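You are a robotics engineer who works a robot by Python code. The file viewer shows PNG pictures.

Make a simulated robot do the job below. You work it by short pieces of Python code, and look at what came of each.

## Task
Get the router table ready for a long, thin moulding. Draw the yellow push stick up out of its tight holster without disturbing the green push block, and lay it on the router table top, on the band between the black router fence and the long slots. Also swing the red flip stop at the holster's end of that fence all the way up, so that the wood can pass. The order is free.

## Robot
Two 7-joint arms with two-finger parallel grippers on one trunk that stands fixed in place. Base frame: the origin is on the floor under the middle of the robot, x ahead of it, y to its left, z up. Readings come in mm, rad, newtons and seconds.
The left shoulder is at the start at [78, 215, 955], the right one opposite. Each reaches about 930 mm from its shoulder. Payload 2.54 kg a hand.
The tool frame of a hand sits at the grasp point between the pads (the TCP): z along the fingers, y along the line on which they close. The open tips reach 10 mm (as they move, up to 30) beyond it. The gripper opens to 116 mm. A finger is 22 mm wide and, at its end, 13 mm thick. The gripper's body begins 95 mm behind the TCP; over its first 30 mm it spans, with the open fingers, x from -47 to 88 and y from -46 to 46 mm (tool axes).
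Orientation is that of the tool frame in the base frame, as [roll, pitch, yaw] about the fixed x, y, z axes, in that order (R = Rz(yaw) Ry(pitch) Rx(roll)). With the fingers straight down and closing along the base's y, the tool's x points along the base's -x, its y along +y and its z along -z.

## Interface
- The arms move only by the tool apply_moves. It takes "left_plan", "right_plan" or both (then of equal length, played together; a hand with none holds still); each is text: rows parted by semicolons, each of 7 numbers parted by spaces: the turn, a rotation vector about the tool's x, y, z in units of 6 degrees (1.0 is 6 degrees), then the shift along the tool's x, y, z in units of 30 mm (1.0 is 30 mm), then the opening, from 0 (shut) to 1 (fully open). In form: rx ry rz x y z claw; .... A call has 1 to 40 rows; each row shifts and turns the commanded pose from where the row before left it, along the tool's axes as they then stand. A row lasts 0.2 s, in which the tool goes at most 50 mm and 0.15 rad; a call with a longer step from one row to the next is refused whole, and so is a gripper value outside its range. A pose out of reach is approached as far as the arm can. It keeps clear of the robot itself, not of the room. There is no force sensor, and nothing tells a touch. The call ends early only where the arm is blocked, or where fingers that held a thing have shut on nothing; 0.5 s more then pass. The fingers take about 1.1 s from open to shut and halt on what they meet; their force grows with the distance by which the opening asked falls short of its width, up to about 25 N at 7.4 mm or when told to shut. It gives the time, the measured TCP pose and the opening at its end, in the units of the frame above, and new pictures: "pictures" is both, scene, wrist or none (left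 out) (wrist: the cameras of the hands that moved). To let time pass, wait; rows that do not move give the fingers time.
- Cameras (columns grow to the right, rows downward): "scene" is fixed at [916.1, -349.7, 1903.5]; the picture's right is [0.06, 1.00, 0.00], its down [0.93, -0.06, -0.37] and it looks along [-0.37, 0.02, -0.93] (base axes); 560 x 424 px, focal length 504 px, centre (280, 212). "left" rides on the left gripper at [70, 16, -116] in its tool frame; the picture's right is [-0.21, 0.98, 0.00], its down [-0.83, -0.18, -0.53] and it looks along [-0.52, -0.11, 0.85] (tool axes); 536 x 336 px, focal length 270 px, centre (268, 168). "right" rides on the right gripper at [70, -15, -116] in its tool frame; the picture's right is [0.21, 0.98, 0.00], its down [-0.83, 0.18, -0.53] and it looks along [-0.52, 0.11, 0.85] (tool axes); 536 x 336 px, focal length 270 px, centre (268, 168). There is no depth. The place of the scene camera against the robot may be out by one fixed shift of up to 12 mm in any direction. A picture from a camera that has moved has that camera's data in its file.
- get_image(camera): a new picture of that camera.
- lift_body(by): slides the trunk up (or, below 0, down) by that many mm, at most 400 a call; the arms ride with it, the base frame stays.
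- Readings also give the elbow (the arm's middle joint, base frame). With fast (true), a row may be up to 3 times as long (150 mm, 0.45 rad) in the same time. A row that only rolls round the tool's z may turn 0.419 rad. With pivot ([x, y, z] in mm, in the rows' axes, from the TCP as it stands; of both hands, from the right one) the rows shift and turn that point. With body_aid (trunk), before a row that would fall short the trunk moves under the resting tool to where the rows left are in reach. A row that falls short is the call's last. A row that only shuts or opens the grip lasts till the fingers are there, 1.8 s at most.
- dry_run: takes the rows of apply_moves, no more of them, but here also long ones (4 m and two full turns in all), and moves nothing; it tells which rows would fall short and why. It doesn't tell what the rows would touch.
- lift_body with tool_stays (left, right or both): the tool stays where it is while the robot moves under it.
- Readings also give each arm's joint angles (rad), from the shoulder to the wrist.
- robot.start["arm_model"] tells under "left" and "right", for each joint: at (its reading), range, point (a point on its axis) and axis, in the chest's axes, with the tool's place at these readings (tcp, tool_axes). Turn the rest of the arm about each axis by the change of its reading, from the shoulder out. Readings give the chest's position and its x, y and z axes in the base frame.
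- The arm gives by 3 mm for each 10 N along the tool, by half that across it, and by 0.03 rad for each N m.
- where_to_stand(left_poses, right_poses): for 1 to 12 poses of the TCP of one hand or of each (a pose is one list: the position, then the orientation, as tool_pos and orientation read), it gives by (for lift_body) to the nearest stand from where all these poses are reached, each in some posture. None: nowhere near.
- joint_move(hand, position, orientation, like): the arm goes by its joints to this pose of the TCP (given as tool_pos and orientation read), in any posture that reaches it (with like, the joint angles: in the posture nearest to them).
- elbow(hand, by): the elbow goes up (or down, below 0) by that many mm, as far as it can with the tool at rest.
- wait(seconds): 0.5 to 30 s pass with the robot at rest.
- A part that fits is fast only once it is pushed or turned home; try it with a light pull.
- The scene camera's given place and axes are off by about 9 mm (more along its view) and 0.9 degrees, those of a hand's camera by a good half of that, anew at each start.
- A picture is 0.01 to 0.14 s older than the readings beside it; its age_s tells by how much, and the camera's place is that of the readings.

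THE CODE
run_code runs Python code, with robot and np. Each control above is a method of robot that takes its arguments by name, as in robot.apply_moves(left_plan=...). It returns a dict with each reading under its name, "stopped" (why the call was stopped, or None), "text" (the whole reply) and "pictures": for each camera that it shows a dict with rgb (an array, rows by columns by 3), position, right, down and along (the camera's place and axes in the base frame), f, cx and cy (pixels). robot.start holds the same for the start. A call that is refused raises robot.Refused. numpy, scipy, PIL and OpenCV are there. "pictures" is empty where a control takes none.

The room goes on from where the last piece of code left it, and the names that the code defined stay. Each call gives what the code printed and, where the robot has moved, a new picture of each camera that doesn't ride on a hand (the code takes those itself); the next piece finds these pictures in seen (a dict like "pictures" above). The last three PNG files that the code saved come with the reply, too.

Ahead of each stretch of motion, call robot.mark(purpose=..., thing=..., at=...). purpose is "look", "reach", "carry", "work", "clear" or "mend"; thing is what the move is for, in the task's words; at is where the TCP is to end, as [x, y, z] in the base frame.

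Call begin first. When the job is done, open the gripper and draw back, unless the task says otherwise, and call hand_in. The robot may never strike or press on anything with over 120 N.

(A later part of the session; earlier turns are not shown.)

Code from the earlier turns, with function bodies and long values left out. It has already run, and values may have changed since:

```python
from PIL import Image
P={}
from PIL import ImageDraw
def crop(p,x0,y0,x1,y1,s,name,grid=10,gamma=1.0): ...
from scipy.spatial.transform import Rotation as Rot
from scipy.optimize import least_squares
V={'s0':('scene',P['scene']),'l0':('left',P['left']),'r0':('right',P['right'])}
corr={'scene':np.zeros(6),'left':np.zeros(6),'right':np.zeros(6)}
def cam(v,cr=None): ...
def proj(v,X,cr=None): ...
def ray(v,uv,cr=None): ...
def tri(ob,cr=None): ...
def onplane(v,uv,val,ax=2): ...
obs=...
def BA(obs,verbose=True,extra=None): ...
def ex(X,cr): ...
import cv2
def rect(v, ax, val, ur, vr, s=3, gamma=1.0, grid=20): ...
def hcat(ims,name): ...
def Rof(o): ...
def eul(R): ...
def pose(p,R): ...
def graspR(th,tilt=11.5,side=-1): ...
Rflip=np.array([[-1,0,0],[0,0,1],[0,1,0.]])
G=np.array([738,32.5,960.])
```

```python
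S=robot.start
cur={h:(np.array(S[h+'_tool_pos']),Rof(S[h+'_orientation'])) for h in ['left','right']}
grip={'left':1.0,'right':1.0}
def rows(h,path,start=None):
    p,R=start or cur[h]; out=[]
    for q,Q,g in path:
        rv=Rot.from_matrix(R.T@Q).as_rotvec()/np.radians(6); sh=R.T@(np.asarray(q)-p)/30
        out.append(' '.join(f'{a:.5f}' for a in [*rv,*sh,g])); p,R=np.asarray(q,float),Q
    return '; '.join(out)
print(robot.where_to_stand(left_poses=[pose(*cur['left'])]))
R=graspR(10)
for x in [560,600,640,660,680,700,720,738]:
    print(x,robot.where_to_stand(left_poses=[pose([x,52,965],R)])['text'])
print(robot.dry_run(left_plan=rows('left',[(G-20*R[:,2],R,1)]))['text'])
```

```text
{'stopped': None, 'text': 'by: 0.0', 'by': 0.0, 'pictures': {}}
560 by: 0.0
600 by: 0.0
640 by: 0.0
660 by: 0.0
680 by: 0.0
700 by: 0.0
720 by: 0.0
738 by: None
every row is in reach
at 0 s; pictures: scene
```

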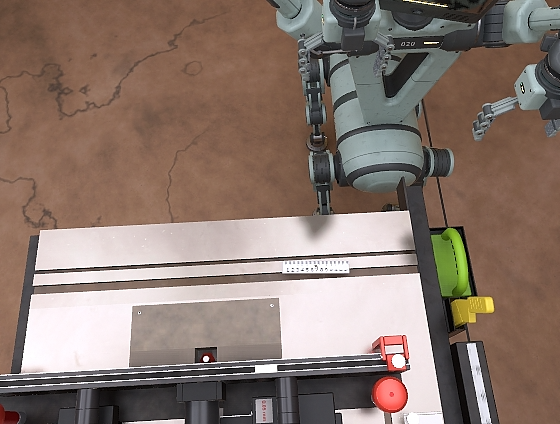

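```python
AM=S['arm_model']; chest=np.array(S['chest position'])
def fk(h,q,ch=None,pts=False):
    m=AM[h]; ch=chest if ch is None else ch
    R=np.eye(3);t=np.zeros(3);Pp=[]
    for i in range(7):
        a=np.array(m['axis'][i]);a/=np.linalg.norm(a);p=np.array(m['point'][i]); Pp.append(R@p+t+ch)
        Ri=Rot.from_rotvec(a*(q[i]-m['at'][i])).as_matrix(); ti=p-Ri@p
        t=R@ti+t; R=R@Ri
    T=R@np.array(m['tcp'])+t+ch; Q=R@np.array(m['tool_axes']).T
    return (T,Q,np.array(Pp)) if pts else (T,Q)
for h in ['left','right']:
    q=np.array(S[h+'_joint angles']); print(fk(h,q)[0])
for e in [0.035,0.1,0.2,0.3,0.4,0.5,0.6,0.8]:
    q=np.array(S['left_joint angles']); q[3]=e; Pp=fk('left',q,pts=True)[2]; print(e,np.linalg.norm(Pp[5]-Pp[1]))
def wd(h,p,R,ch=None):
    ch=chest if ch is None else ch
    return np.linalg.norm(np.asarray(p)-235*R[:,2]-(ch+[30,215 if h=='left' else -215,0]))
R=graspR(10);p=G-20*R[:,2]
for dz in [20,40,60,80,100,130]:
    r=robot.dry_run(left_plan=rows('left',[(p,R,1),(p+[0,0,dz],R,1)])); print(dz,wd('left',p+[0,0,dz],R),r['text'])
print(r)
```

```text
[ 473.36   85.73 1131.91]
[ 350.28 -208.16 1161.05]
0.035 690.6030854843536
0.1 691.1473189013994
0.2 690.5595682798339
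0.3 688.246137595316
0.4 684.2128128604597
0.5 678.469681752555
0.6 671.0311085833694
0.8 651.146252227272
20 676.5323359959517 every row is in reach
40 678.8458259929591 every row is in reach
60 681.7384463912731 every row is in reach
80 685.2028627405979 every row is in reach
100 689.2304526991203 every row is in reach
130 696.3060373555007 left hand would fall short: row 2 (row 2: the arm is stretched; short by 11.0 mm and 0.0 rad; the last pose is in reach with the trunk moved by 50.0 mm; with body_aid the robot looks for a place from which the rows are in reach)
{'stopped': None, 'text': 'left hand would fall short: row 2 (row 2: the arm is stretched; short by 11.0 mm and 0.0 rad; the last pose is in reach with the trunk moved by 50.0 mm; with body_aid the robot looks for a place from which the rows are in reach)', 'left hand would fall short': 'row 2 (row 2: the arm is stretched; short by 11.0 mm and 0.0 rad; the last pose is in reach with the trunk moved by 50.0 mm; with body_aid the robot looks for a place from which the rows are in reach)', 'pictures': {}}
at 0 s; pictures: scene
```

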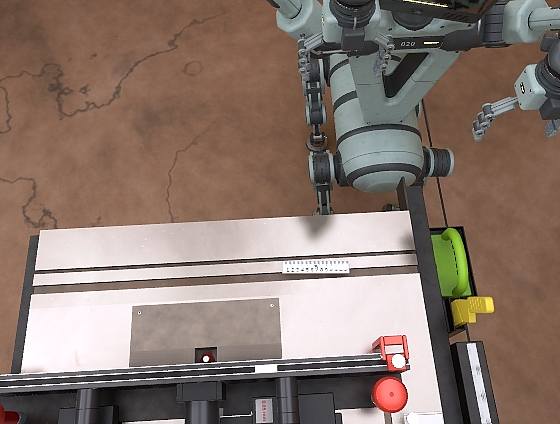

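```python
TP={'l0':cur['left'],'r0':cur['right']}
def toolpt(v,uv,val,ax=1):
    o,d=ray(v,uv); p,R=TP[v]; o=R.T@(o-p); d=R.T@d; return o+d*(val-o[ax])/d[ax]
for uv in [(152.5,154.7),(170,188.5),(153.5,216.5),(131,180),(125.5,191),(147.8,227),(130.5,257.5),(103,218)]: print(uv,toolpt('l0',uv,-58))
for uv in [(388.5,110),(387.7,151.5),(409.5,174.7),(412.3,129.5)]: print(uv,toolpt('l0',uv,58))
print('holster near face',[onplane('l0',uv,32.5,1) for uv in [(266,183),(265.5,161)]])
print('green handle',tri({'s0':(462,268),'l0':(270,125),'r0':(375,195)}))
from scipy.spatial.transform import Slerp
def slerp(R0,R1,s): return R0@Rot.from_rotvec(Rot.from_matrix(R0.T@R1).as_rotvec()*s).as_matrix()
Rg=graspR(10); pg=G-20*Rg[:,2]
ax=np.array([0,1,1])/np.sqrt(2)
Gf=np.array([690,-95,881.]); G1=G+[0,0,60]
path=[(pg-90*Rg[:,2],Rg,.6),(pg,Rg,.6),(pg+[0,0,60],Rg,0)]
for s in np.linspace(0,1,11)[1:]:
    Q=Rot.from_rotvec(ax*np.pi*s).as_matrix(); R=Q@Rg; g=G1+(Gf-[0,0,98]-G1)*s; p=g-20*R[:,2]; path.append((p,R,0)); print(round(s,1),p,R[:,2],Q@[0,0,-1],round(wd('left',p,R)))
print(robot.dry_run(left_plan=rows('left',path))['text'])
crop(P['left'],240,145,310,235,10,'a.png',gamma=0.5)
crop(P['scene'],430,285,500,355,12,'b.png',gamma=0.5)
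```

```text
(152.5, 154.7) [ 14.96 -58.     7.35]
(170, 188.5) [ -7.69 -58.     7.57]
(153.5, 216.5) [ -6.41 -58.   -17.  ]
(131, 180) [ 16.16 -58.   -17.53]
(125.5, 191) [ 15.07 -58.   -24.18]
(147.8, 227) [ -6.3  -58.   -24.25]
(130.5, 257.5) [ -5.65 -58.   -42.22]
(103, 218) [ 15.97 -58.   -41.73]
(388.5, 110) [18.9  58.   -3.86]
(387.7, 151.5) [-1.92 58.   -3.97]
(409.5, 174.7) [  0.25  58.   -26.9 ]
(412.3, 129.5) [ 19.92  58.   -26.48]
holster near face [array([702.68,  32.5 , 818.66]), array([695.28,  32.5 , 747.02])]
green handle [606.07  78.24 790.28]
0.1 [730.3   39.2  999.95] [ 0.15 -0.97 -0.18] [-0.22 -0.02 -0.98] 627
0.2 [722.19  25.43 977.27] [ 0.31 -0.92 -0.23] [-0.42 -0.1  -0.9 ] 578
0.3 [714.69  10.98 955.27] [ 0.45 -0.84 -0.32] [-0.57 -0.21 -0.79] 538
0.4 [708.06  -3.97 933.77] [ 0.54 -0.73 -0.43] [-0.67 -0.35 -0.65] 513
0.5 [702.48 -19.21 912.56] [ 0.58 -0.6  -0.55] [-0.71 -0.5  -0.5 ] 506
0.6 [698.03 -34.5  891.4 ] [ 0.56 -0.47 -0.68] [-0.67 -0.65 -0.35] 517
0.7 [694.67 -49.59 870.04] [ 0.49 -0.36 -0.8 ] [-0.57 -0.79 -0.21] 544
0.8 [692.27 -64.25 848.25] [ 0.37 -0.26 -0.89] [-0.42 -0.9  -0.1 ] 581
0.9 [690.58 -78.3  825.85] [ 0.21 -0.2  -0.96] [-0.22 -0.98 -0.02] 623
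1.0 [689.31 -91.6  802.7 ] [ 0.03 -0.17 -0.98] [-0. -1. -0.] 665
every row is in reach
at 0 s; pictures: scene, a.png, b.png
```

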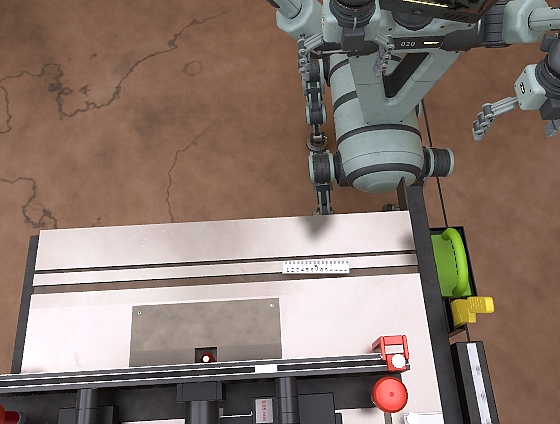

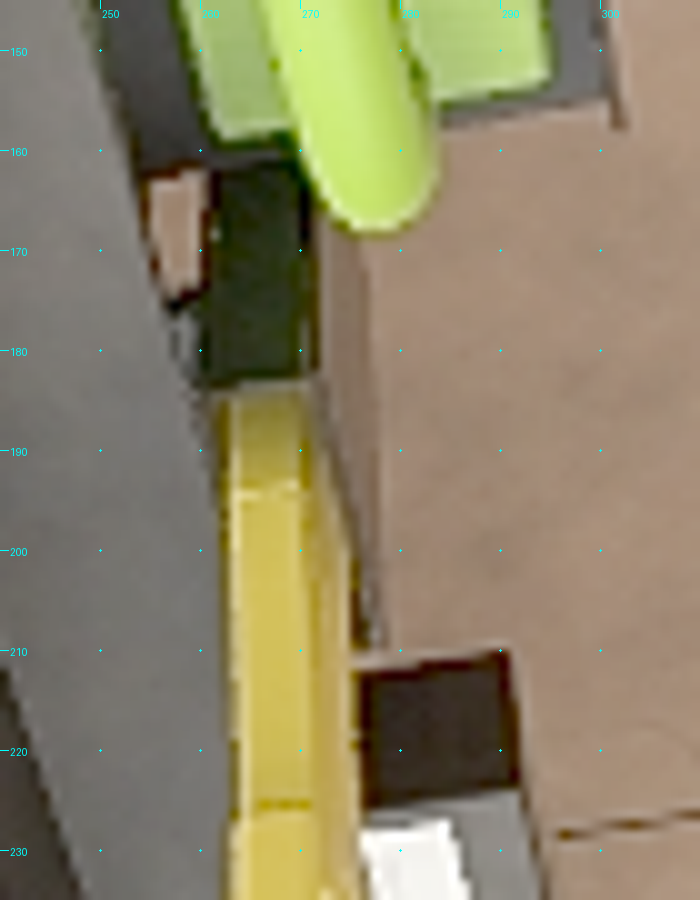

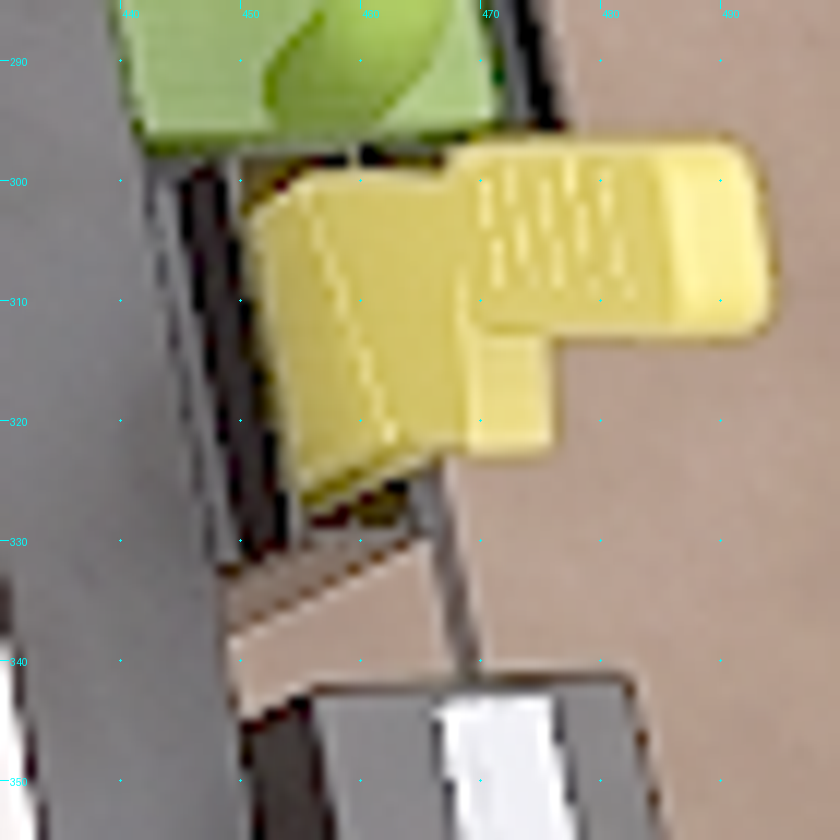

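```python
crop(P['right'],10,100,170,280,6,'a.png',gamma=0.8)
crop(P['right'],360,150,520,330,6,'b.png',gamma=0.8)
```

```text
at 0 s; pictures: a.png, b.png
```

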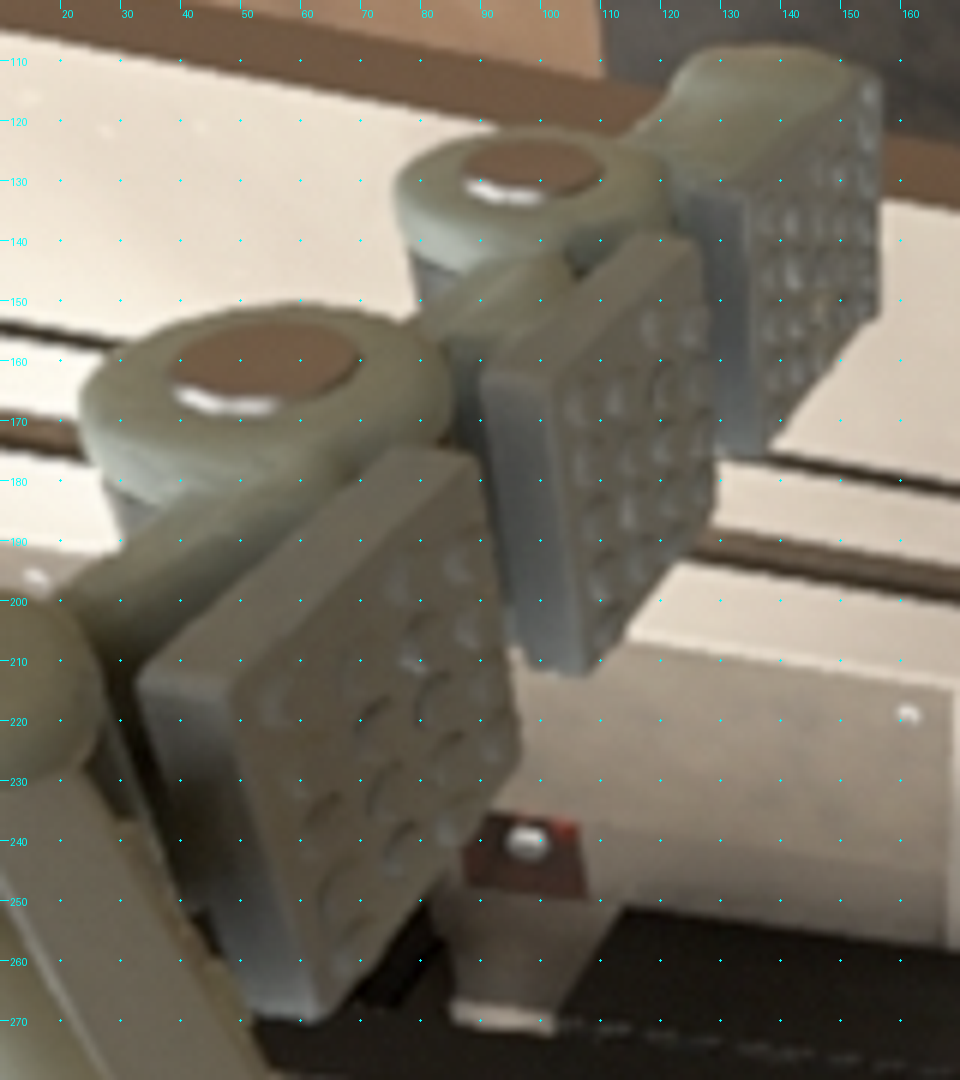

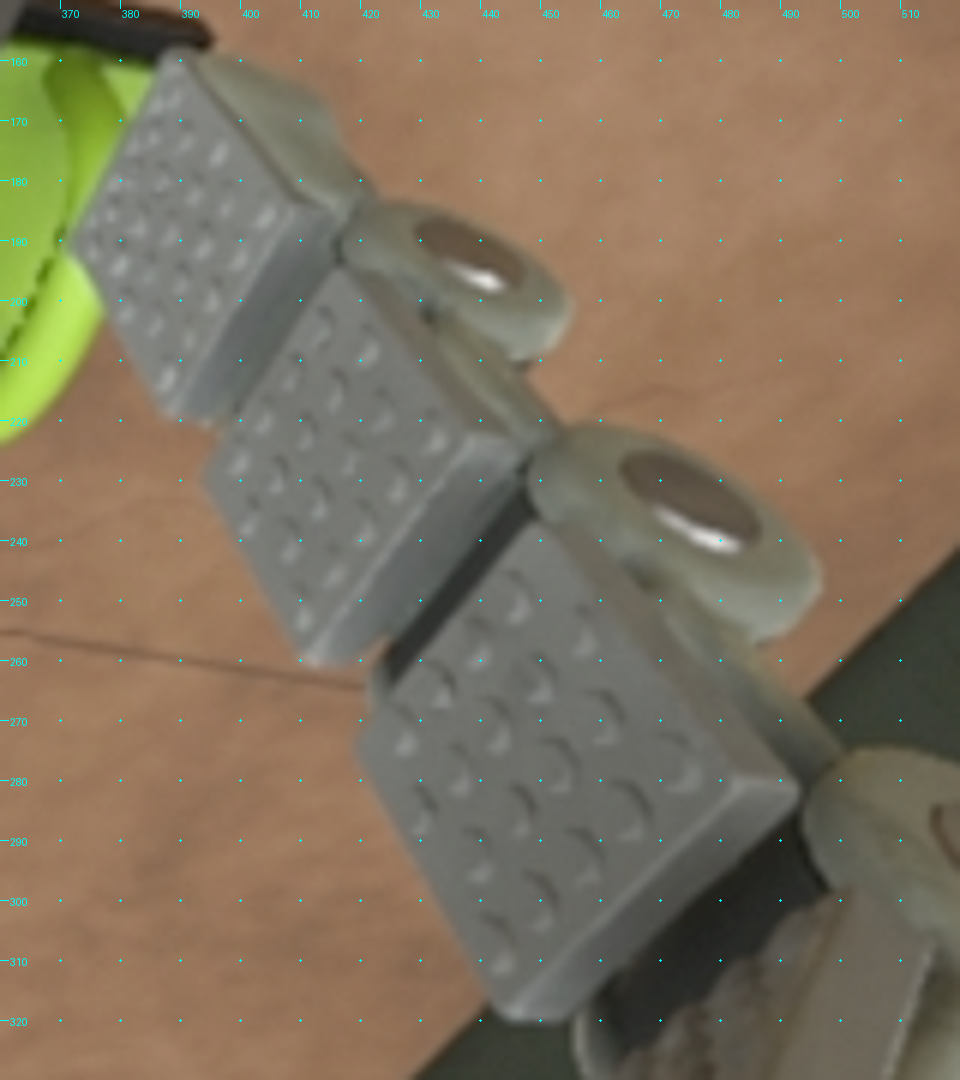

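```python
pads={('l0',-1):[(152.5,154.7),(170,188.5),(153.5,216.5),(131,180),(125.5,191),(147.8,227),(130.5,257.5),(103,218),(93,233),(123,271.5),(98,315),(59.5,275)],
('l0',1):[(388.5,110.5),(387.7,151.5),(409.5,174.7),(412.3,129.5),(422,138),(417,183),(441,211.7),(448.7,161),(462.5,173.5),(452,224),(489.5,269),(507.5,211)],
('r0',-1):[(156.3,112),(156.7,152.5),(137.5,176),(134,132),(126,140),(129.7,184.5),(107.7,212.5),(101,163.5),(89,176),(97,225.5),(63.5,270),(48.5,214)],
('r0',1):[(388,158),(371,191),(387.5,219),(409,183.5),(415,194.5),(393.5,229.5),(411,260.5),(438,222.5),(448.5,237),(419,275),(443.5,320),(482.5,280.5)]}
def BA(obs,verbose=True,extra=None):
    names=list(obs); X0=np.array([tri(obs[n]) for n in names]); cs=['scene','left','right']
    sig={'scene':np.array([7,7,9,.011,.011,.011]),'left':np.array([3,3,4,.006,.006,.006]),'right':np.array([3,3,4,.006,.006,.006])}
    g0=np.array([10,-15,-22,-40,-48,-66, 62,62,62,62,62,62, 11,11,11.])
    def padres(g,cr):
        r=[]
        for (v,sg),uvs in pads.items():
            p,R=TP[v]
            for k,uv in enumerate(uvs):
                i=2*(k//4)+(1 if k%4>=2 else 0); xs=[1,-1,-1,1][k%4]
                r+=list(proj(v,p+R@[xs*g[12+k//4],sg*g[6+i],g[i]],cr)-uv)
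        return np.array(r)
    def f(x):
        cr={c:x[6*i:6*i+6] for i,c in enumerate(cs)}; g=x[18:33]; X=x[33:].reshape(-1,3); r=[]
        for n,Xi in zip(names,X):
            for v,uv in obs[n].items(): r+=list((proj(v,Xi,cr)-uv)/0.5)
        for c in cs: r+=list(cr[c]/sig[c])
        r+=list(padres(g,cr)/1.0); r.append((g[0]-10)/1.0)
        if extra: r+=list(extra(dict(zip(names,X)),cr))
        return np.array(r)
    s=least_squares(f,np.r_[np.concatenate([corr[c] for c in cs]),g0,X0.ravel()],x_scale='jac',loss='soft_l1',f_scale=2)
    for i,c in enumerate(cs): corr[c]=s.x[6*i:6*i+6]
    X=dict(zip(names,s.x[33:].reshape(-1,3)))
    if verbose:
        print('pads',s.x[18:33],padres(s.x[18:33],corr).std())
        for c in cs: print(c,corr[c][:3],np.degrees(corr[c][3:]))
        for n in names: print(n,X[n],{v:list(np.round(proj(v,X[n])-uv,1).tolist()) for v,uv in obs[n].items()})
    return X
obs['rulerB']['l0']=(56.8,205.7)
X=BA(obs,extra=ex)
for v in ['l0','r0']:
    p,R=TP[v]; print(R.T@(V[v][1]['position']-p), R.T@(cam(v)[0]-p))
```

```text
pads [ 10.08 -13.29 -20.81 -38.96 -46.25 -64.42  61.78  62.94  62.99  63.46  63.5   63.91  11.57  11.25  11.24] 0.5187417466870774
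scene [ 3.74  2.62 -0.88] [ 0.59 -0.59 -0.15]
left [-0.24  2.72  0.9 ] [ 0.29  0.09 -0.47]
right [-1.38 -2.41 -2.5 ] [-0.16 -0.31 -0.08]
tabcorner [505.05 -45.64 870.53] {'s0': [0.2, -0.2], 'l0': [-0.2, -0.3], 'r0': [-0.2, 0.6]}
bandcorner [648.29 -45.76 870.63] {'s0': [-0.1, -0.4], 'l0': [0.4, -0.2], 'r0': [-0.4, 0.5]}
slot1 [597.05 -45.94 870.94] {'s0': [0.4, 0.2], 'l0': [0.2, 0.0], 'r0': [-0.4, -0.7]}
knob [ 834.84 -142.    990.18] {'s0': [0.1, -0.0], 'l0': [-0.0, 0.0], 'r0': [-0.0, -0.1]}
sticktop [ 748.34   31.97 1002.59] {'s0': [-0.1, -0.1], 'l0': [0.2, -0.3], 'r0': [-0.3, 0.5]}
rulerA [ 641.51 -192.15  875.9 ] {'s0': [0.7, -0.0], 'r0': [-0.6, -0.2]}
rulerB [ 634.63 -334.84  877.68] {'s0': [-0.2, -0.4], 'r0': [-0.1, -0.0], 'l0': [0.4, 0.2]}
screw [ 699.21 -359.34  870.69] {'s0': [0.1, 0.0], 'r0': [-0.1, -0.0]}
plate [ 684.82 -344.15  870.71] {'s0': [-0.1, 0.0], 'r0': [0.1, 0.0]}
stripA [795.37  51.01 849.07] {'s0': [-0.3, -0.1], 'l0': [0.3, 0.1]}
stripB [795.05  32.15 848.12] {'s0': [-0.4, 0.1], 'l0': [0.1, -0.2], 'r0': [0.2, 0.3]}
stopNR [ 788.85 -166.15  971.35] {'s0': [-0.9, 0.1], 'l0': [-0.1, -0.2], 'r0': [1.1, 0.4]}
stopNL [ 789.74 -117.38  970.29] {'s0': [0.4, 0.5], 'l0': [-1.2, 0.0], 'r0': [0.5, -0.3]}
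fenceend [ 817.25 -118.29  872.04] {'l0': [-0.0, 0.1], 'r0': [0.0, -0.1]}
railL [414.65  14.77 801.08] {'s0': [-0.8, 0.0], 'l0': [0.1, -0.0], 'r0': [0.3, 0.2]}
greenFL [678.58  96.41 761.82] {'s0': [0.1, 0.0], 'l0': [-0.1, -0.1]}
knob2 [952.91 -86.92 936.37] {'l0': [-0.0, 0.3], 'r0': [0.1, -0.3]}
stoptip [ 789.1  -161.94  882.7 ] {'l0': [-0.5, -0.1], 'r0': [-0.2, -0.2], 's0': [0.8, 0.2]}
[  71.09   14.87 -116.31] [  68.42   14.04 -117.  ]
[  67.69  -15.36 -116.41] [  70.7   -17.43 -117.24]
at 0 s; pictures: none, as the robot has not moved
```

```python
G=np.array([739,32,960.]); Rg=graspR(10); pre=G-105*Rg[:,2]
robot.mark(purpose='reach',thing='yellow push stick',at=[float(a) for a in G-20*Rg[:,2]])
r=robot.lift_body(by=97,tool_stays='both'); print(r['text'])
```

```text
t: 2.0
left_tool_pos: [474.1, 84.9, 1130.7]
left_orientation: [-3.141, 0.0, -3.14]
left_opening: 115.9
left_joint angles: [2.37, 0.499, -1.749, 1.545, -0.876, 1.803, -2.077]
left_elbow: [299.3, 364.3, 1274.5]
right_tool_pos: [350.3, -207.8, 1160.2]
right_orientation: [3.141, 0.0, 3.14]
right_opening: 116.0
right_joint angles: [-0.091, 2.395, 0.815, 1.881, -0.569, 1.756, -2.323]
right_elbow: [116.3, -442.0, 1313.0]
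trunk travel left (down, up): [-288.0, 1.0]
chest position: [48.3, -0.2, 1051.7]
chest axes: [[1.0, 0.0, 0.0], [0.0, 1.0, 0.0], [0.0, 0.0, 1.0]]
at 2 s; pictures: scene
```

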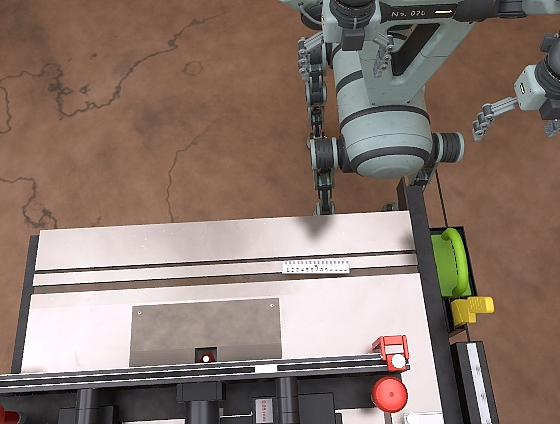

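```python
def upd(r):
    global last,chest
    last=r; chest=np.array(r['chest position'])
    for h in ['left','right']: meas[h]=(np.array(r[h+'_tool_pos']),Rof(r[h+'_orientation']))
meas={}; upd(r)
print('dark thing on floor',onplane('r0',(535,226),0),onplane('r0',(497,257),0))
def bez(pts,s):
    pts=[np.asarray(p,float) for p in pts]
    while len(pts)>1: pts=[a*(1-s)+b*s for a,b in zip(pts[:-1],pts[1:])]
    return pts[0]
def ease(n,a=0.25):
    t=(np.arange(n)+0.5)/n; v=np.minimum(1,np.minimum(t,1-t)/a); s=np.cumsum(v); return s/s[-1]
def stats(h,path):
    p,R=cur[h]; d=[];a=[];w=[]
    for q,Q,g in path:
        d.append(np.linalg.norm(q-p)); a.append(Rot.from_matrix(R.T@Q).magnitude()); w.append(wd(h,q,Q)); p,R=q,Q
    print('rows',len(path),'max step',round(max(d),1),'max turn',round(max(a),3),'max wrist',round(max(w),1))
def go(h,path,pictures='both'):
    r=robot.apply_moves(**{h+'_plan':rows(h,path)},pictures=pictures); upd(r)
    cur[h]=(np.array(path[-1][0],float),path[-1][1]); grip[h]=path[-1][2]
    print(r['text']); print('stopped',r['stopped'],'err',meas[h][0]-cur[h][0],np.degrees(Rot.from_matrix(meas[h][1]@cur[h][1].T).as_rotvec()))
    return r
cur['left']=(np.array([474.5,85.3,1131.5]),cur['left'][1]); cur['right']=(np.array([349.7,-208,1160.6]),cur['right'][1])
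p0,R0=cur['left']
path=[(bez([p0,p0+[110,55,-40],pre+[-30,40,25],pre],s),slerp(R0,Rg,s),1-0.5*s) for s in ease(20)]
stats('left',path); print(robot.dry_run(left_plan=rows('left',path))['text'])
for q,Q,g in path[::2]: print(q,Q[:,2],q-235*Q[:,2])
```

```text
dark thing on floor [1141.47 1717.07    0.  ] [1458.41 1674.92    0.  ]
rows 20 max step 26.6 max turn 0.141 max wrist 706.8
left hand would fall short: row 13, 14, 15 (row 13: joint 6 at its end (1 is at the shoulder); short by 21.0 mm and 0.14 rad; another posture of the arm reaches the last pose; with body_aid the robot looks for a place from which the rows are in reach)
[ 476.7    86.4  1130.69] [-0.01 -0.01 -1.  ] [ 478.62   88.06 1365.68]
[ 494.47   94.97 1123.8 ] [-0.07 -0.06 -1.  ] [ 511.16  109.42 1357.76]
[ 530.47  110.89 1107.97] [-0.18 -0.18 -0.97] [ 573.15  153.67 1335.06]
[ 575.26  127.94 1085.4 ] [-0.28 -0.35 -0.89] [ 642.15  209.45 1295.41]
[ 618.26  141.1  1061.24] [-0.34 -0.52 -0.79] [ 698.44  262.16 1246.01]
[ 657.81  149.59 1037.08] [-0.35 -0.67 -0.65] [ 739.31  307.92 1190.42]
[ 692.28  152.62 1014.52] [-0.3  -0.81 -0.5 ] [ 763.    343.01 1132.73]
[720.   149.4  995.15] [-0.21 -0.91 -0.35] [ 768.72  364.13 1077.28]
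[736.2  141.81 983.03] [-0.1  -0.97 -0.23] [ 760.37  369.12 1037.51]
[742.02 136.19 978.38] [-0.04 -0.98 -0.18] [ 752.01  367.28 1019.93]
at 2 s; pictures: scene
```

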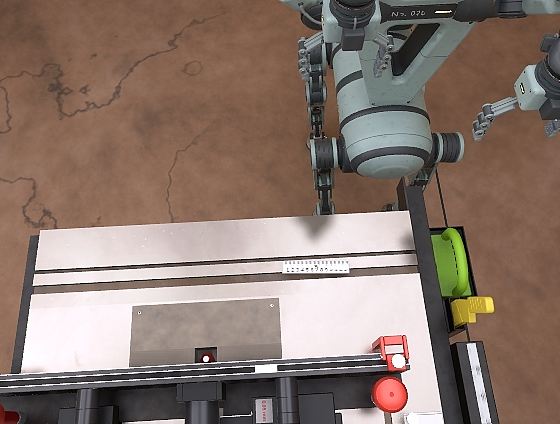

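```python
def swtw(R0,R1,s,tw=None):
    z0,z1=R0[:,2],R1[:,2]; a=np.cross(z0,z1); n=np.linalg.norm(a)
    rv=a/n*np.arctan2(n,z0@z1) if n>1e-9 else np.zeros(3)
    t=Rot.from_matrix((Rot.from_rotvec(rv).as_matrix()@R0).T@R1).as_rotvec()[2]
    return Rot.from_rotvec(rv*s).as_matrix()@R0@Rot.from_rotvec([0,0,t*s]).as_matrix()
def Rw(ax,deg): return Rot.from_rotvec(np.radians(deg)*np.eye(3)['xyz'.index(ax)]).as_matrix()
Rpre=Rw('z',6)@Rg; pre=G-85*Rpre[:,2]
path=[(bez([p0,p0+[90,25,-50],pre+[-45,22,25],pre],s),swtw(R0,Rpre,s),1-0.5*s) for s in ease(19)]
stats('left',path); t=robot.dry_run(left_plan=rows('left',path+[(G-20*Rg[:,2],Rg,.5),(G-20*Rg[:,2]+[0,0,150],Rg,.5)]))['text']; print(t)
if t.startswith('every'):
    robot.mark(purpose='reach',thing='yellow push stick',at=[float(a) for a in G-20*Rg[:,2]])
    r=go('left',path)
    def keep(r,k):
        for c in ['scene','left','right']:
            p=r['pictures'].get(c) or robot.get_image(camera=c)['pictures'][c]
            V[c[0]+str(k)]=(c,p)
            if c!='scene': TP[c[0]+str(k)]=meas[c]
    def show(v,name,s=2,gamma=0.85):
        im=Image.fromarray(((V[v][1]['rgb']/255.)**gamma*255).astype(np.uint8)); im.resize((im.width*s,im.height*s),Image.LANCZOS).save(name)
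    keep(r,1); show('l1','a.png'); show('r1','b.png')
```

```text
rows 19 max step 25.1 max turn 0.162 max wrist 653.3
every row is in reach
Traceback (most recent call last):
  File "code14", line 13, in <module>
    r=go('left',path)
  File "code13", line 20, in go
    r=robot.apply_moves(**{h+'_plan':rows(h,path)},pictures=pictures); upd(r)
Refused: row 5 steps farther than a row can; nothing moved
at 2 s; pictures: scene
```

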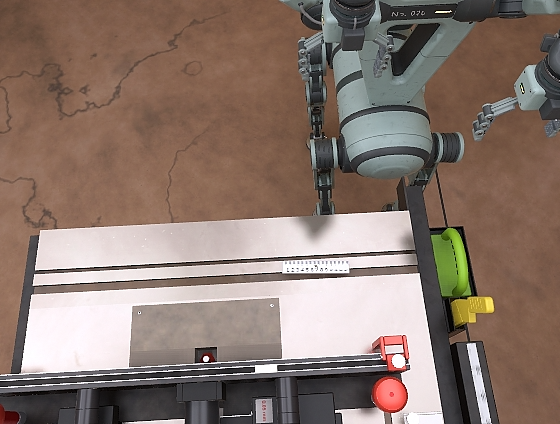

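```python
def keep(r,k):
    for c in ['scene','left','right']:
        p=r['pictures'].get(c) or robot.get_image(camera=c)['pictures'][c]
        V[c[0]+str(k)]=(c,p)
        if c!='scene': TP[c[0]+str(k)]=meas[c]
def show(v,name,s=2,gamma=0.85):
    im=Image.fromarray(((V[v][1]['rgb']/255.)**gamma*255).astype(np.uint8)); im.resize((im.width*s,im.height*s),Image.LANCZOS).save(name)
path=[(bez([p0,p0+[90,25,-50],pre+[-45,22,25],pre],s),swtw(R0,Rpre,s),1-0.5*s) for s in ease(21)]
stats('left',path)
r=go('left',path)
keep(r,1); show('l1','a.png'); show('r1','b.png')
```

```text
rows 21 max step 22.7 max turn 0.147 max wrist 653.3
t: 6.6
left_tool_pos: [732.2, 116.2, 974.1]
left_orientation: [2.29, -1.309, -0.628]
left_opening: 59.5
left_joint angles: [1.534, 0.592, -1.627, 0.787, -0.126, 1.295, -1.401]
left_elbow: [380.9, 393.1, 1038.3]
right_tool_pos: [349.2, -208.6, 1160.2]
right_orientation: [3.141, 0.0, -3.142]
right_opening: 116.0
right_joint angles: [-0.091, 2.395, 0.815, 1.885, -0.571, 1.754, -2.323]
right_elbow: [117.8, -443.9, 1318.6]
left joints allow a turn about the tool's z of: [1.745, -4.712]
trunk travel left (down, up): [-288.0, 1.0]
chest position: [48.2, -0.1, 1052.5]
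chest axes: [[1.0, 0.0, 0.0001], [0.0, 1.0, 0.0], [-0.0001, 0.0, 1.0]]
stopped None err [-0.98  0.64 -0.36] [ 0.04 -0.27  0.21]
at 7 s; pictures: scene, a.png, b.png
```

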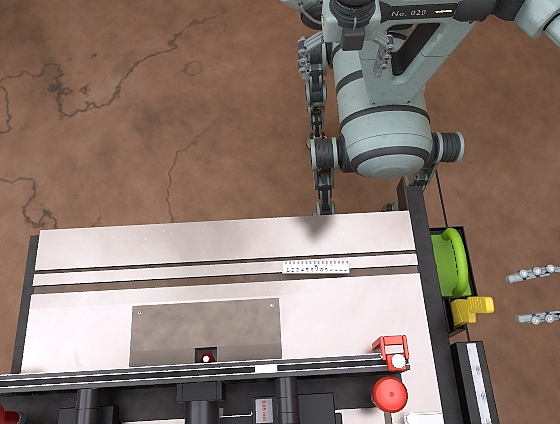

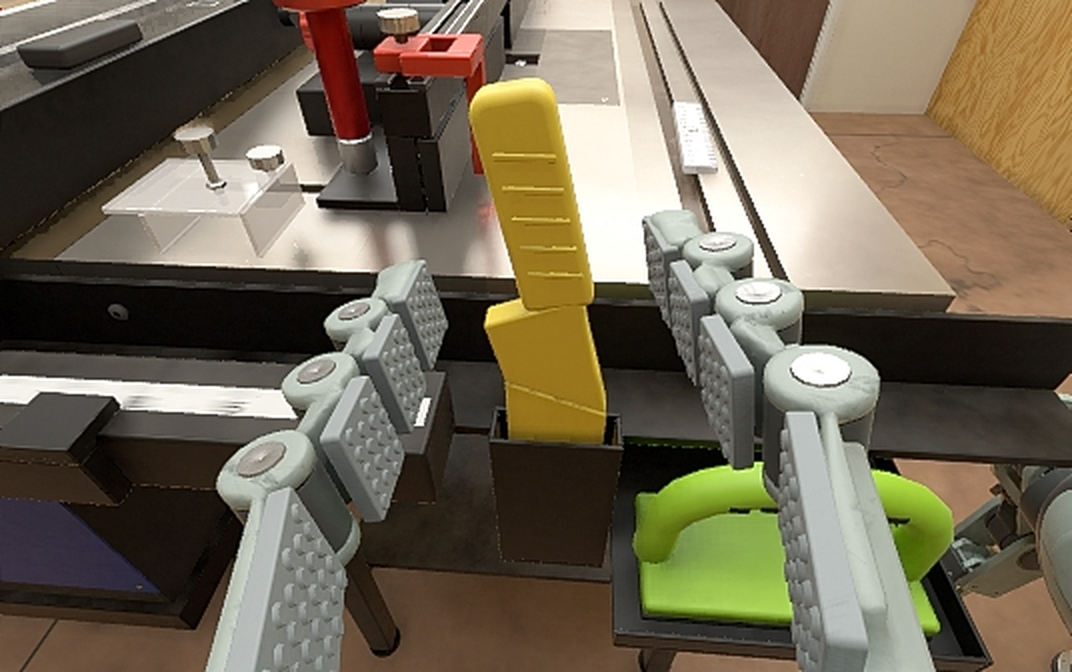

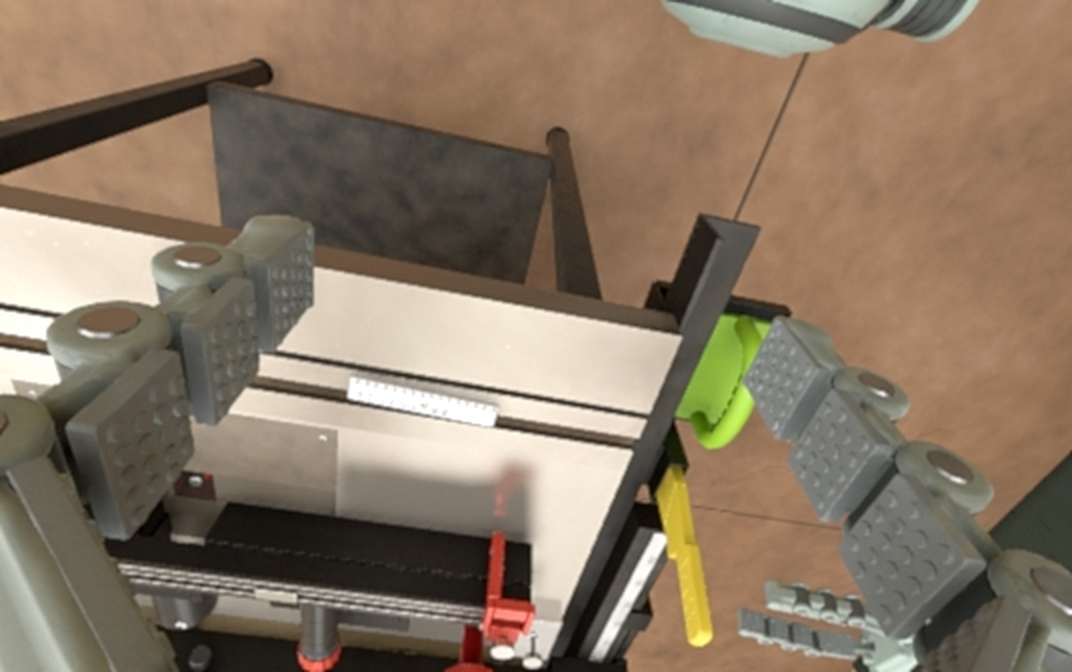

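```python
crop(V['l1'][1],150,0,370,120,6,'a.png',gamma=0.75)
crop(V['l1'][1],130,90,490,300,4,'b.png',gamma=0.6,grid=20)
hcat([crop(V['s1'][1],480,255,560,335,8,None),crop(V['r1'][1],330,270,450,336,6,None)],'c.png')
for n in X: print(n,proj('l1',X[n]))
```

```text
tabcorner [475.04 147.23]
bandcorner [349.46 142.48]
slot1 [393.64 143.8 ]
knob [198.78   8.4 ]
sticktop [253.69  47.44]
rulerA [340.5   84.58]
rulerB [335.06  52.01]
screw [301.51  50.82]
plate [308.82  53.53]
stripA [211.9  211.44]
stripB [216.36 198.09]
stopNR [240.93  20.9 ]
stopNL [234.1   32.82]
fenceend [221.43 106.85]
railL [553.05 230.75]
greenFL [321.2  301.99]
knob2 [98.78 68.81]
stoptip [244.76  86.66]
at 7 s; pictures: a.png, b.png, c.png
```

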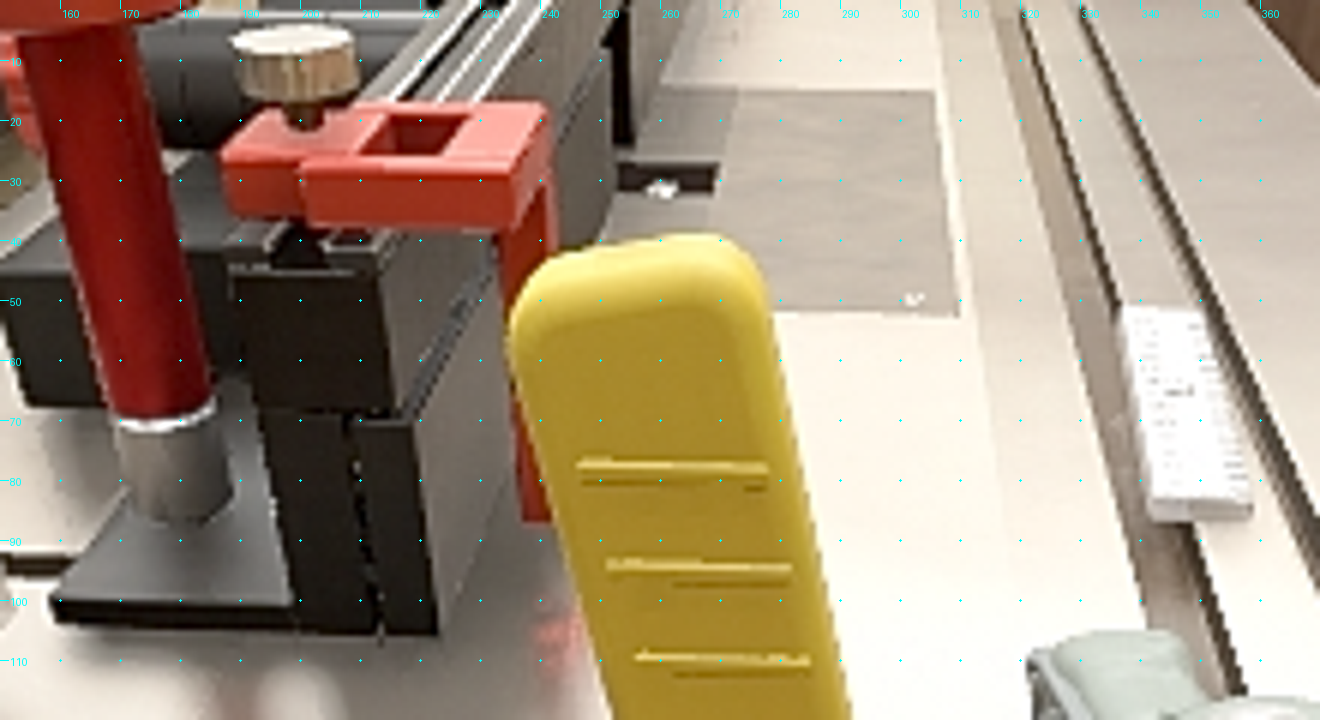

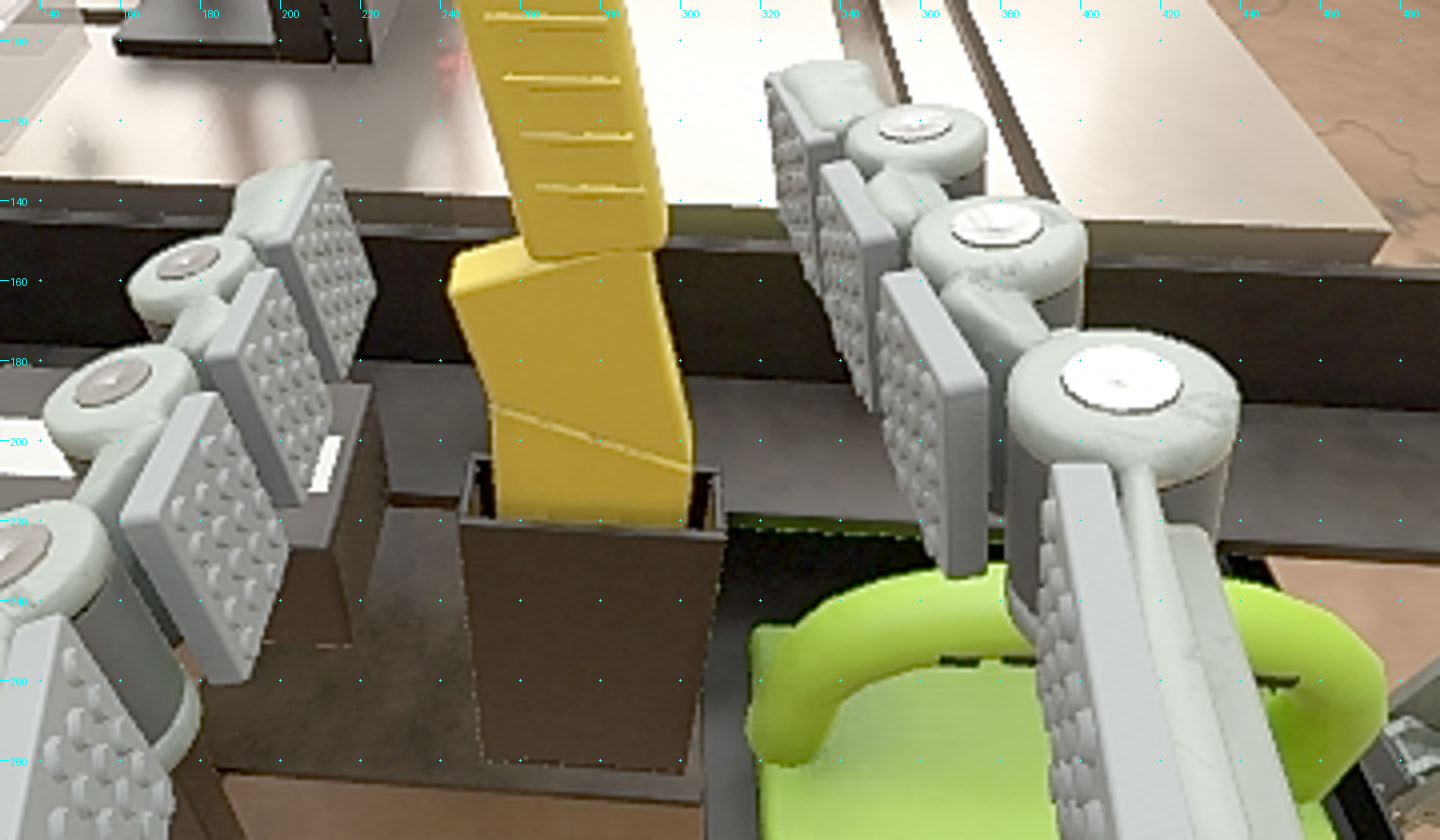

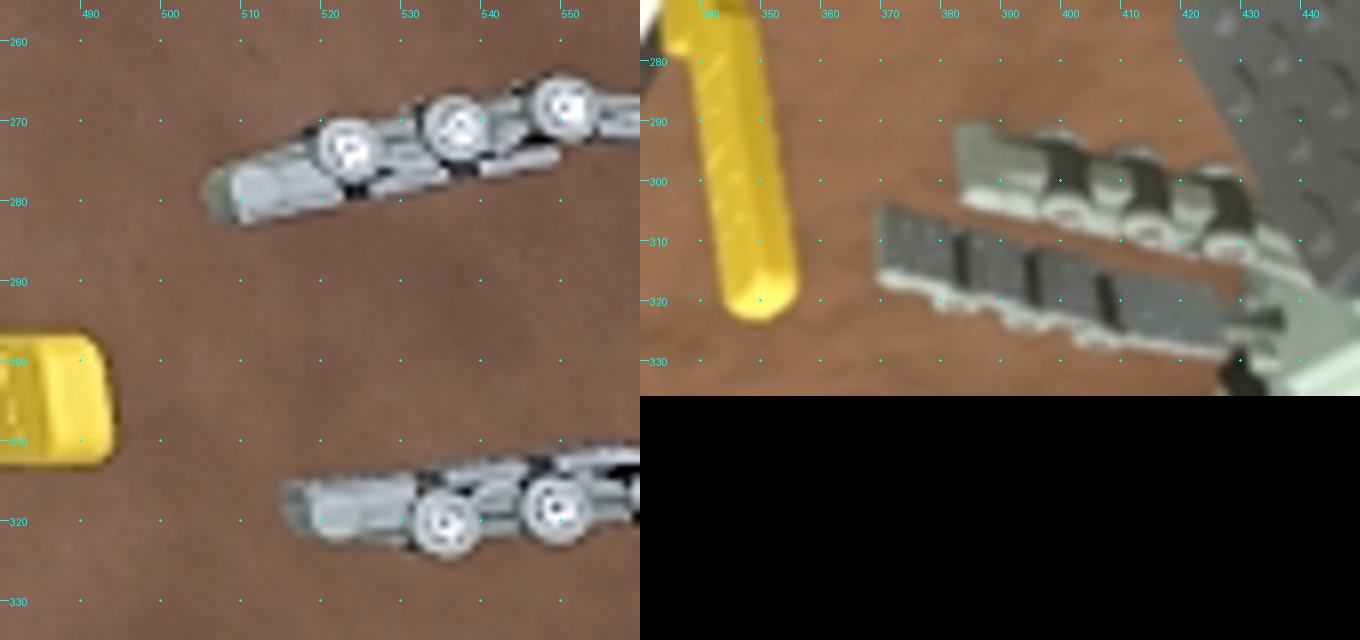

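```python
obs['tabcorner']['l1']=(477.5,147.7); obs['knob']['l1']=(199,6.5); obs['rulerA']['l1']=(341.3,83); obs['rulerB']['l1']=(336.5,51); obs['screw']['l1']=(302.3,49.8); obs['plate']['l1']=(309.8,52.6)
obs['stopNR']['l1']=(240.7,17); obs['stopNL']['l1']=(234.7,28.2); obs['fenceend']['l1']=(223,105.8); obs['knob2']['l1']=(97.5,66)
obs['holFL']={'s0':(466.3,329.7),'l0':(278.3,209.7),'l1':(244.3,220)}
obs['holNL']={'l0':(271.8,183),'l1':(311.3,224.7),'r0':(344.7,232.5)}
X=BA(obs,extra=ex)
hcat([rect('l1',1,40,(670,800),(690,1030),3,0.6,10),rect('l1',1,-117.5,(770,900),(860,1020),6,0.7,10)],'a.png')
for uv in [(212.5,130),(224,162),(216.5,184),(202.5,150.5)]: print(toolpt('l1',uv,-30.5),toolpt('l1',uv,11.5 if uv[1]<155 else -11.5,0))
print(toolpt('l1',(321,109),30.5),toolpt('l1',(321,109),11.5,0))
p,R=TP['l1']
for ob in [{'l1':(212.5,130),'r1':(369.3,315),'s1':(518.5,315)},{'l1':(321,109),'s1':(510,283)},{'l1':(224,162),'r1':(370,303.8)}]: print(R.T@(tri(ob)-p))
for uv in [(263,230),(272,230),(265,270),(274.5,270),(277.8,278)]: print(uv,[onplane('l0',uv,z) for z in [930,990]])
print([onplane('s0',uv,1002.5) for uv in [(486,304.7),(493.5,304.7)]])
```

```text
pads [ 10.18 -12.2  -19.41 -36.84 -43.86 -61.36  59.51  60.73  60.79  61.32  61.38  61.84  11.17  10.88  10.88] 0.5439766439546052
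scene [7.76 0.67 9.51] [ 0.41 -0.63 -0.12]
left [0.01 1.82 6.25] [ 0.1   0.01 -0.47]
right [-1.72 -3.34  2.96] [-0.42 -0.16 -0.12]
tabcorner [506.93 -44.93 869.96] {'s0': [0.3, -0.2], 'l0': [-0.1, -0.5], 'r0': [0.0, 0.8], 'l1': [-0.1, -0.3]}
bandcorner [648.91 -45.29 870.34] {'s0': [-0.1, -0.3], 'l0': [0.4, -0.3], 'r0': [-0.5, 0.4]}
slot1 [598.14 -45.47 870.62] {'s0': [0.4, 0.3], 'l0': [0.2, -0.1], 'r0': [-0.5, -0.7]}
knob [ 833.12 -140.57  989.41] {'s0': [0.0, 0.0], 'l0': [-0.0, -0.1], 'r0': [0.0, -0.4], 'l1': [-0.1, -0.2]}
sticktop [ 747.37   31.79 1001.78] {'s0': [-0.0, -0.2], 'l0': [0.2, -0.1], 'r0': [-0.3, 0.2]}
rulerA [ 642.18 -190.67  876.35] {'s0': [0.6, 0.0], 'r0': [-0.8, 0.1], 'l1': [0.2, 0.1]}
rulerB [ 634.89 -331.61  877.61] {'s0': [-0.2, -0.5], 'r0': [0.0, -0.1], 'l0': [0.3, -0.1], 'l1': [-0.3, -0.3]}
screw [ 699.05 -355.95  870.37] {'s0': [0.1, 0.1], 'r0': [-0.0, -0.2], 'l1': [-0.1, -0.1]}
plate [ 684.69 -340.88  870.37] {'s0': [-0.1, 0.0], 'r0': [0.2, -0.2], 'l1': [-0.1, -0.1]}
stripA [794.45  50.33 849.76] {'s0': [-0.3, -0.1], 'l0': [0.3, 0.1]}
stripB [794.01  31.83 849.17] {'s0': [-0.3, -0.0], 'l0': [0.2, -0.1], 'r0': [0.0, 0.2]}
stopNR [ 787.88 -164.44  972.11] {'s0': [-0.7, 0.2], 'l0': [-0.3, 0.6], 'r0': [1.2, 1.0], 'l1': [0.4, 0.8]}
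stopNL [ 788.04 -116.66  971.58] {'s0': [0.4, 0.1], 'l0': [-1.8, 0.9], 'r0': [0.4, 0.2], 'l1': [0.2, 0.9]}
fenceend [ 814.29 -116.66  873.31] {'l0': [-0.1, -0.2], 'r0': [0.3, -0.4], 'l1': [-0.3, -0.3]}
railL [417.71  14.67 800.76] {'s0': [-0.8, 0.1], 'l0': [0.1, -0.2], 'r0': [0.2, 0.4]}
greenFL [679.13  95.15 763.19] {'s0': [0.1, 0.0], 'l0': [-0.1, -0.0]}
knob2 [949.73 -85.85 937.75] {'l0': [0.0, 0.7], 'r0': [0.1, -0.2], 'l1': [0.1, 0.2]}
stoptip [ 788.1  -160.34  883.28] {'l0': [-0.5, -0.1], 'r0': [-0.2, -0.2], 's0': [0.8, 0.2]}
holFL [764.4   43.71 829.67] {'s0': [-0.3, -0.0], 'l0': [0.4, 0.0], 'l1': [0.0, -0.1]}
holNL [694.7   44.43 829.48] {'l0': [0.3, -1.3], 'l1': [-0.3, -0.4], 'r0': [0.1, 0.1]}
[ 10.92 -30.5   28.61] [ 11.5  -30.04  27.13]
[-11.21 -30.5   29.3 ] [-11.5  -30.66  29.83]
[ -9.62 -30.5    4.02] [-11.5  -31.59   6.89]
[ 11.86 -30.5    2.6 ] [ 11.5  -30.79   3.35]
[12.83 30.5  23.1 ] [11.5  30.91 26.44]
[ 12.21 -29.78  28.45]
[11.   30.55 27.74]
[ -9.66 -29.99  27.17]
(263, 230) [array([715.09,  24.59, 930.  ]), array([656.59,  38.86, 990.  ])]
(272, 230) [array([718.01,  38.75, 930.  ]), array([658.95,  50.32, 990.  ])]
(265, 270) [array([813.  ,   6.58, 930.  ]), array([735.81,  24.29, 990.  ])]
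(274.5, 270) [array([816.42,  23.35, 930.  ]), array([738.58,  37.86, 990.  ])]
(277.8, 278) [array([840.09,  24.88, 930.  ]), array([757.72,  39.1 , 990.  ])]
[array([ 747.41,   24.96, 1002.5 ]), array([ 748.17,   38.18, 1002.5 ])]
at 7 s; pictures: a.png
```

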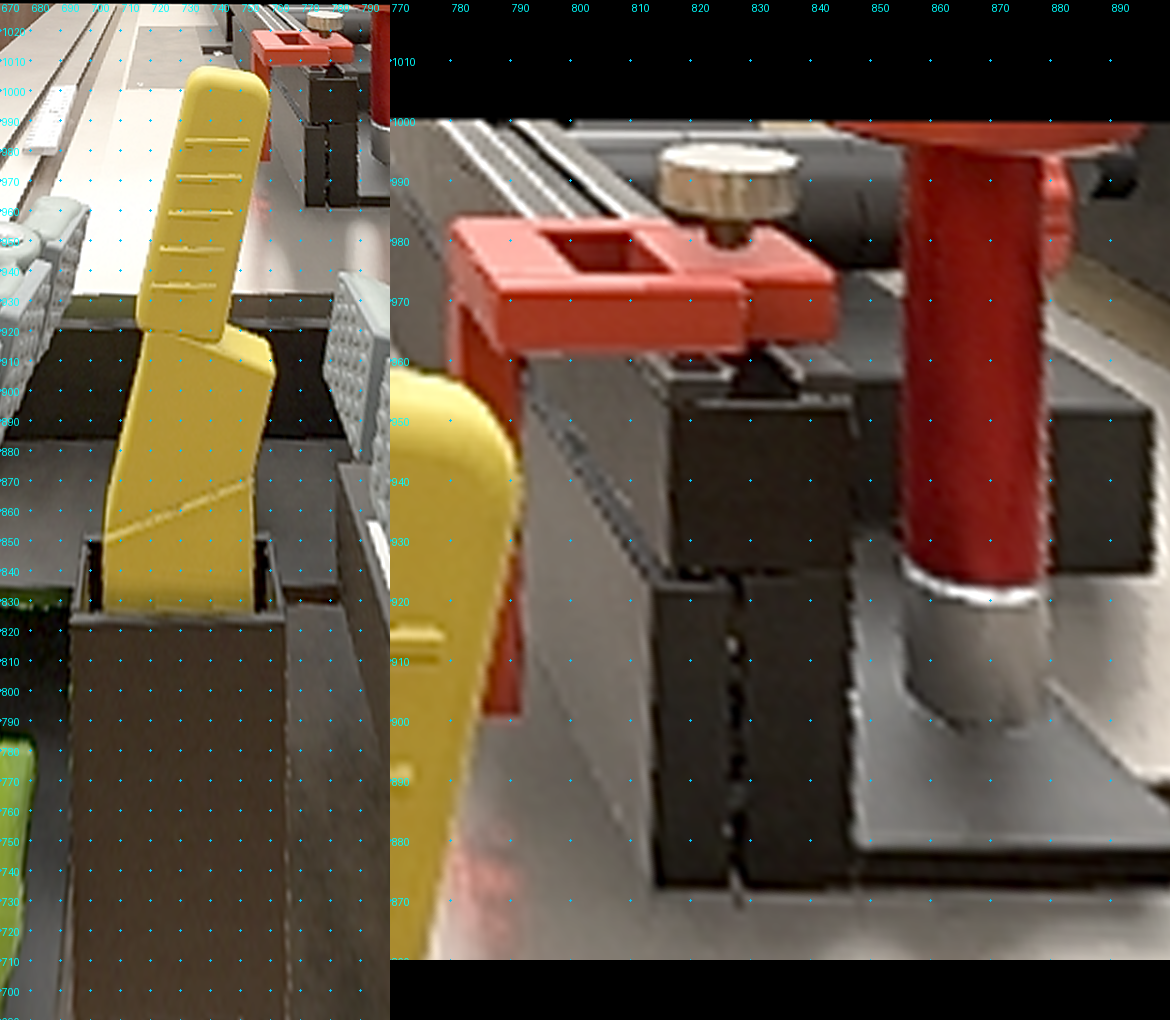

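```python
for uv in [(251,280.3),(300.8,283),(244.3,220),(311.3,224.7)]: print(onplane('l1',uv,44,1))
a=V['l1'][1]['rgb'].astype(int); m=(a[...,0]>110)&(a[...,1]>90)&(a[...,0]-a[...,2]>70)&(a[...,1]-a[...,2]>55)
L=[];Rr=[]
for v in range(62,146,6):
    xs=np.where(m[v,225:310])[0]+225; L.append(onplane('l1',(xs.min(),v+.5),37,1)); Rr.append(onplane('l1',(xs.max()+1,v+.5),37,1))
L=np.array(L);Rr=np.array(Rr)
for E in (L,Rr):
    k=np.polyfit(E[:,2]-960,E[:,0],1); print(np.degrees(np.arctan(k[0])),k[1])
for gz in [945,955,965]:
  for th in [4,6,8,10]:
    g=np.array([738+(gz-960)*0.208,32,gz]); R=graspR(th,11.8); p=g-23*R[:,2]; Rf=Rflip@R
    print(gz,th,[round(wd('left',p+[0,0,d],R)) for d in (0,100,150,180,200)],[round(wd('left',np.array([x,y,879])-23*Rf[:,2],Rf)) for x,y in [(690,-110),(700,-110),(690,-120)]])
```

```text
[764.28  44.   693.12]
[695.51  44.   695.29]
[764.31  44.   829.95]
[694.24  44.   828.24]
12.034835083999804 753.1724922614019
12.430190966411322 722.6799344108698
945 4 [671, 665, 667, 671, 674] [686, 695, 691]
945 6 [671, 667, 670, 674, 677] [681, 690, 685]
945 8 [672, 669, 672, 677, 680] [675, 684, 680]
945 10 [673, 671, 675, 680, 683] [670, 679, 674]
955 4 [671, 667, 670, 674, 677] [686, 695, 691]
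955 6 [672, 669, 673, 677, 681] [681, 690, 685]
955 8 [673, 671, 676, 680, 684] [675, 684, 680]
955 10 [674, 673, 679, 683, 687] [670, 679, 674]
965 4 [672, 669, 673, 678, 681] [686, 695, 691]
965 6 [673, 672, 676, 681, 685] [681, 690, 685]
965 8 [674, 674, 679, 684, 688] [675, 684, 680]
965 10 [675, 676, 682, 687, 692] [670, 679, 674]
at 7 s; pictures: none, as the robot has not moved
```

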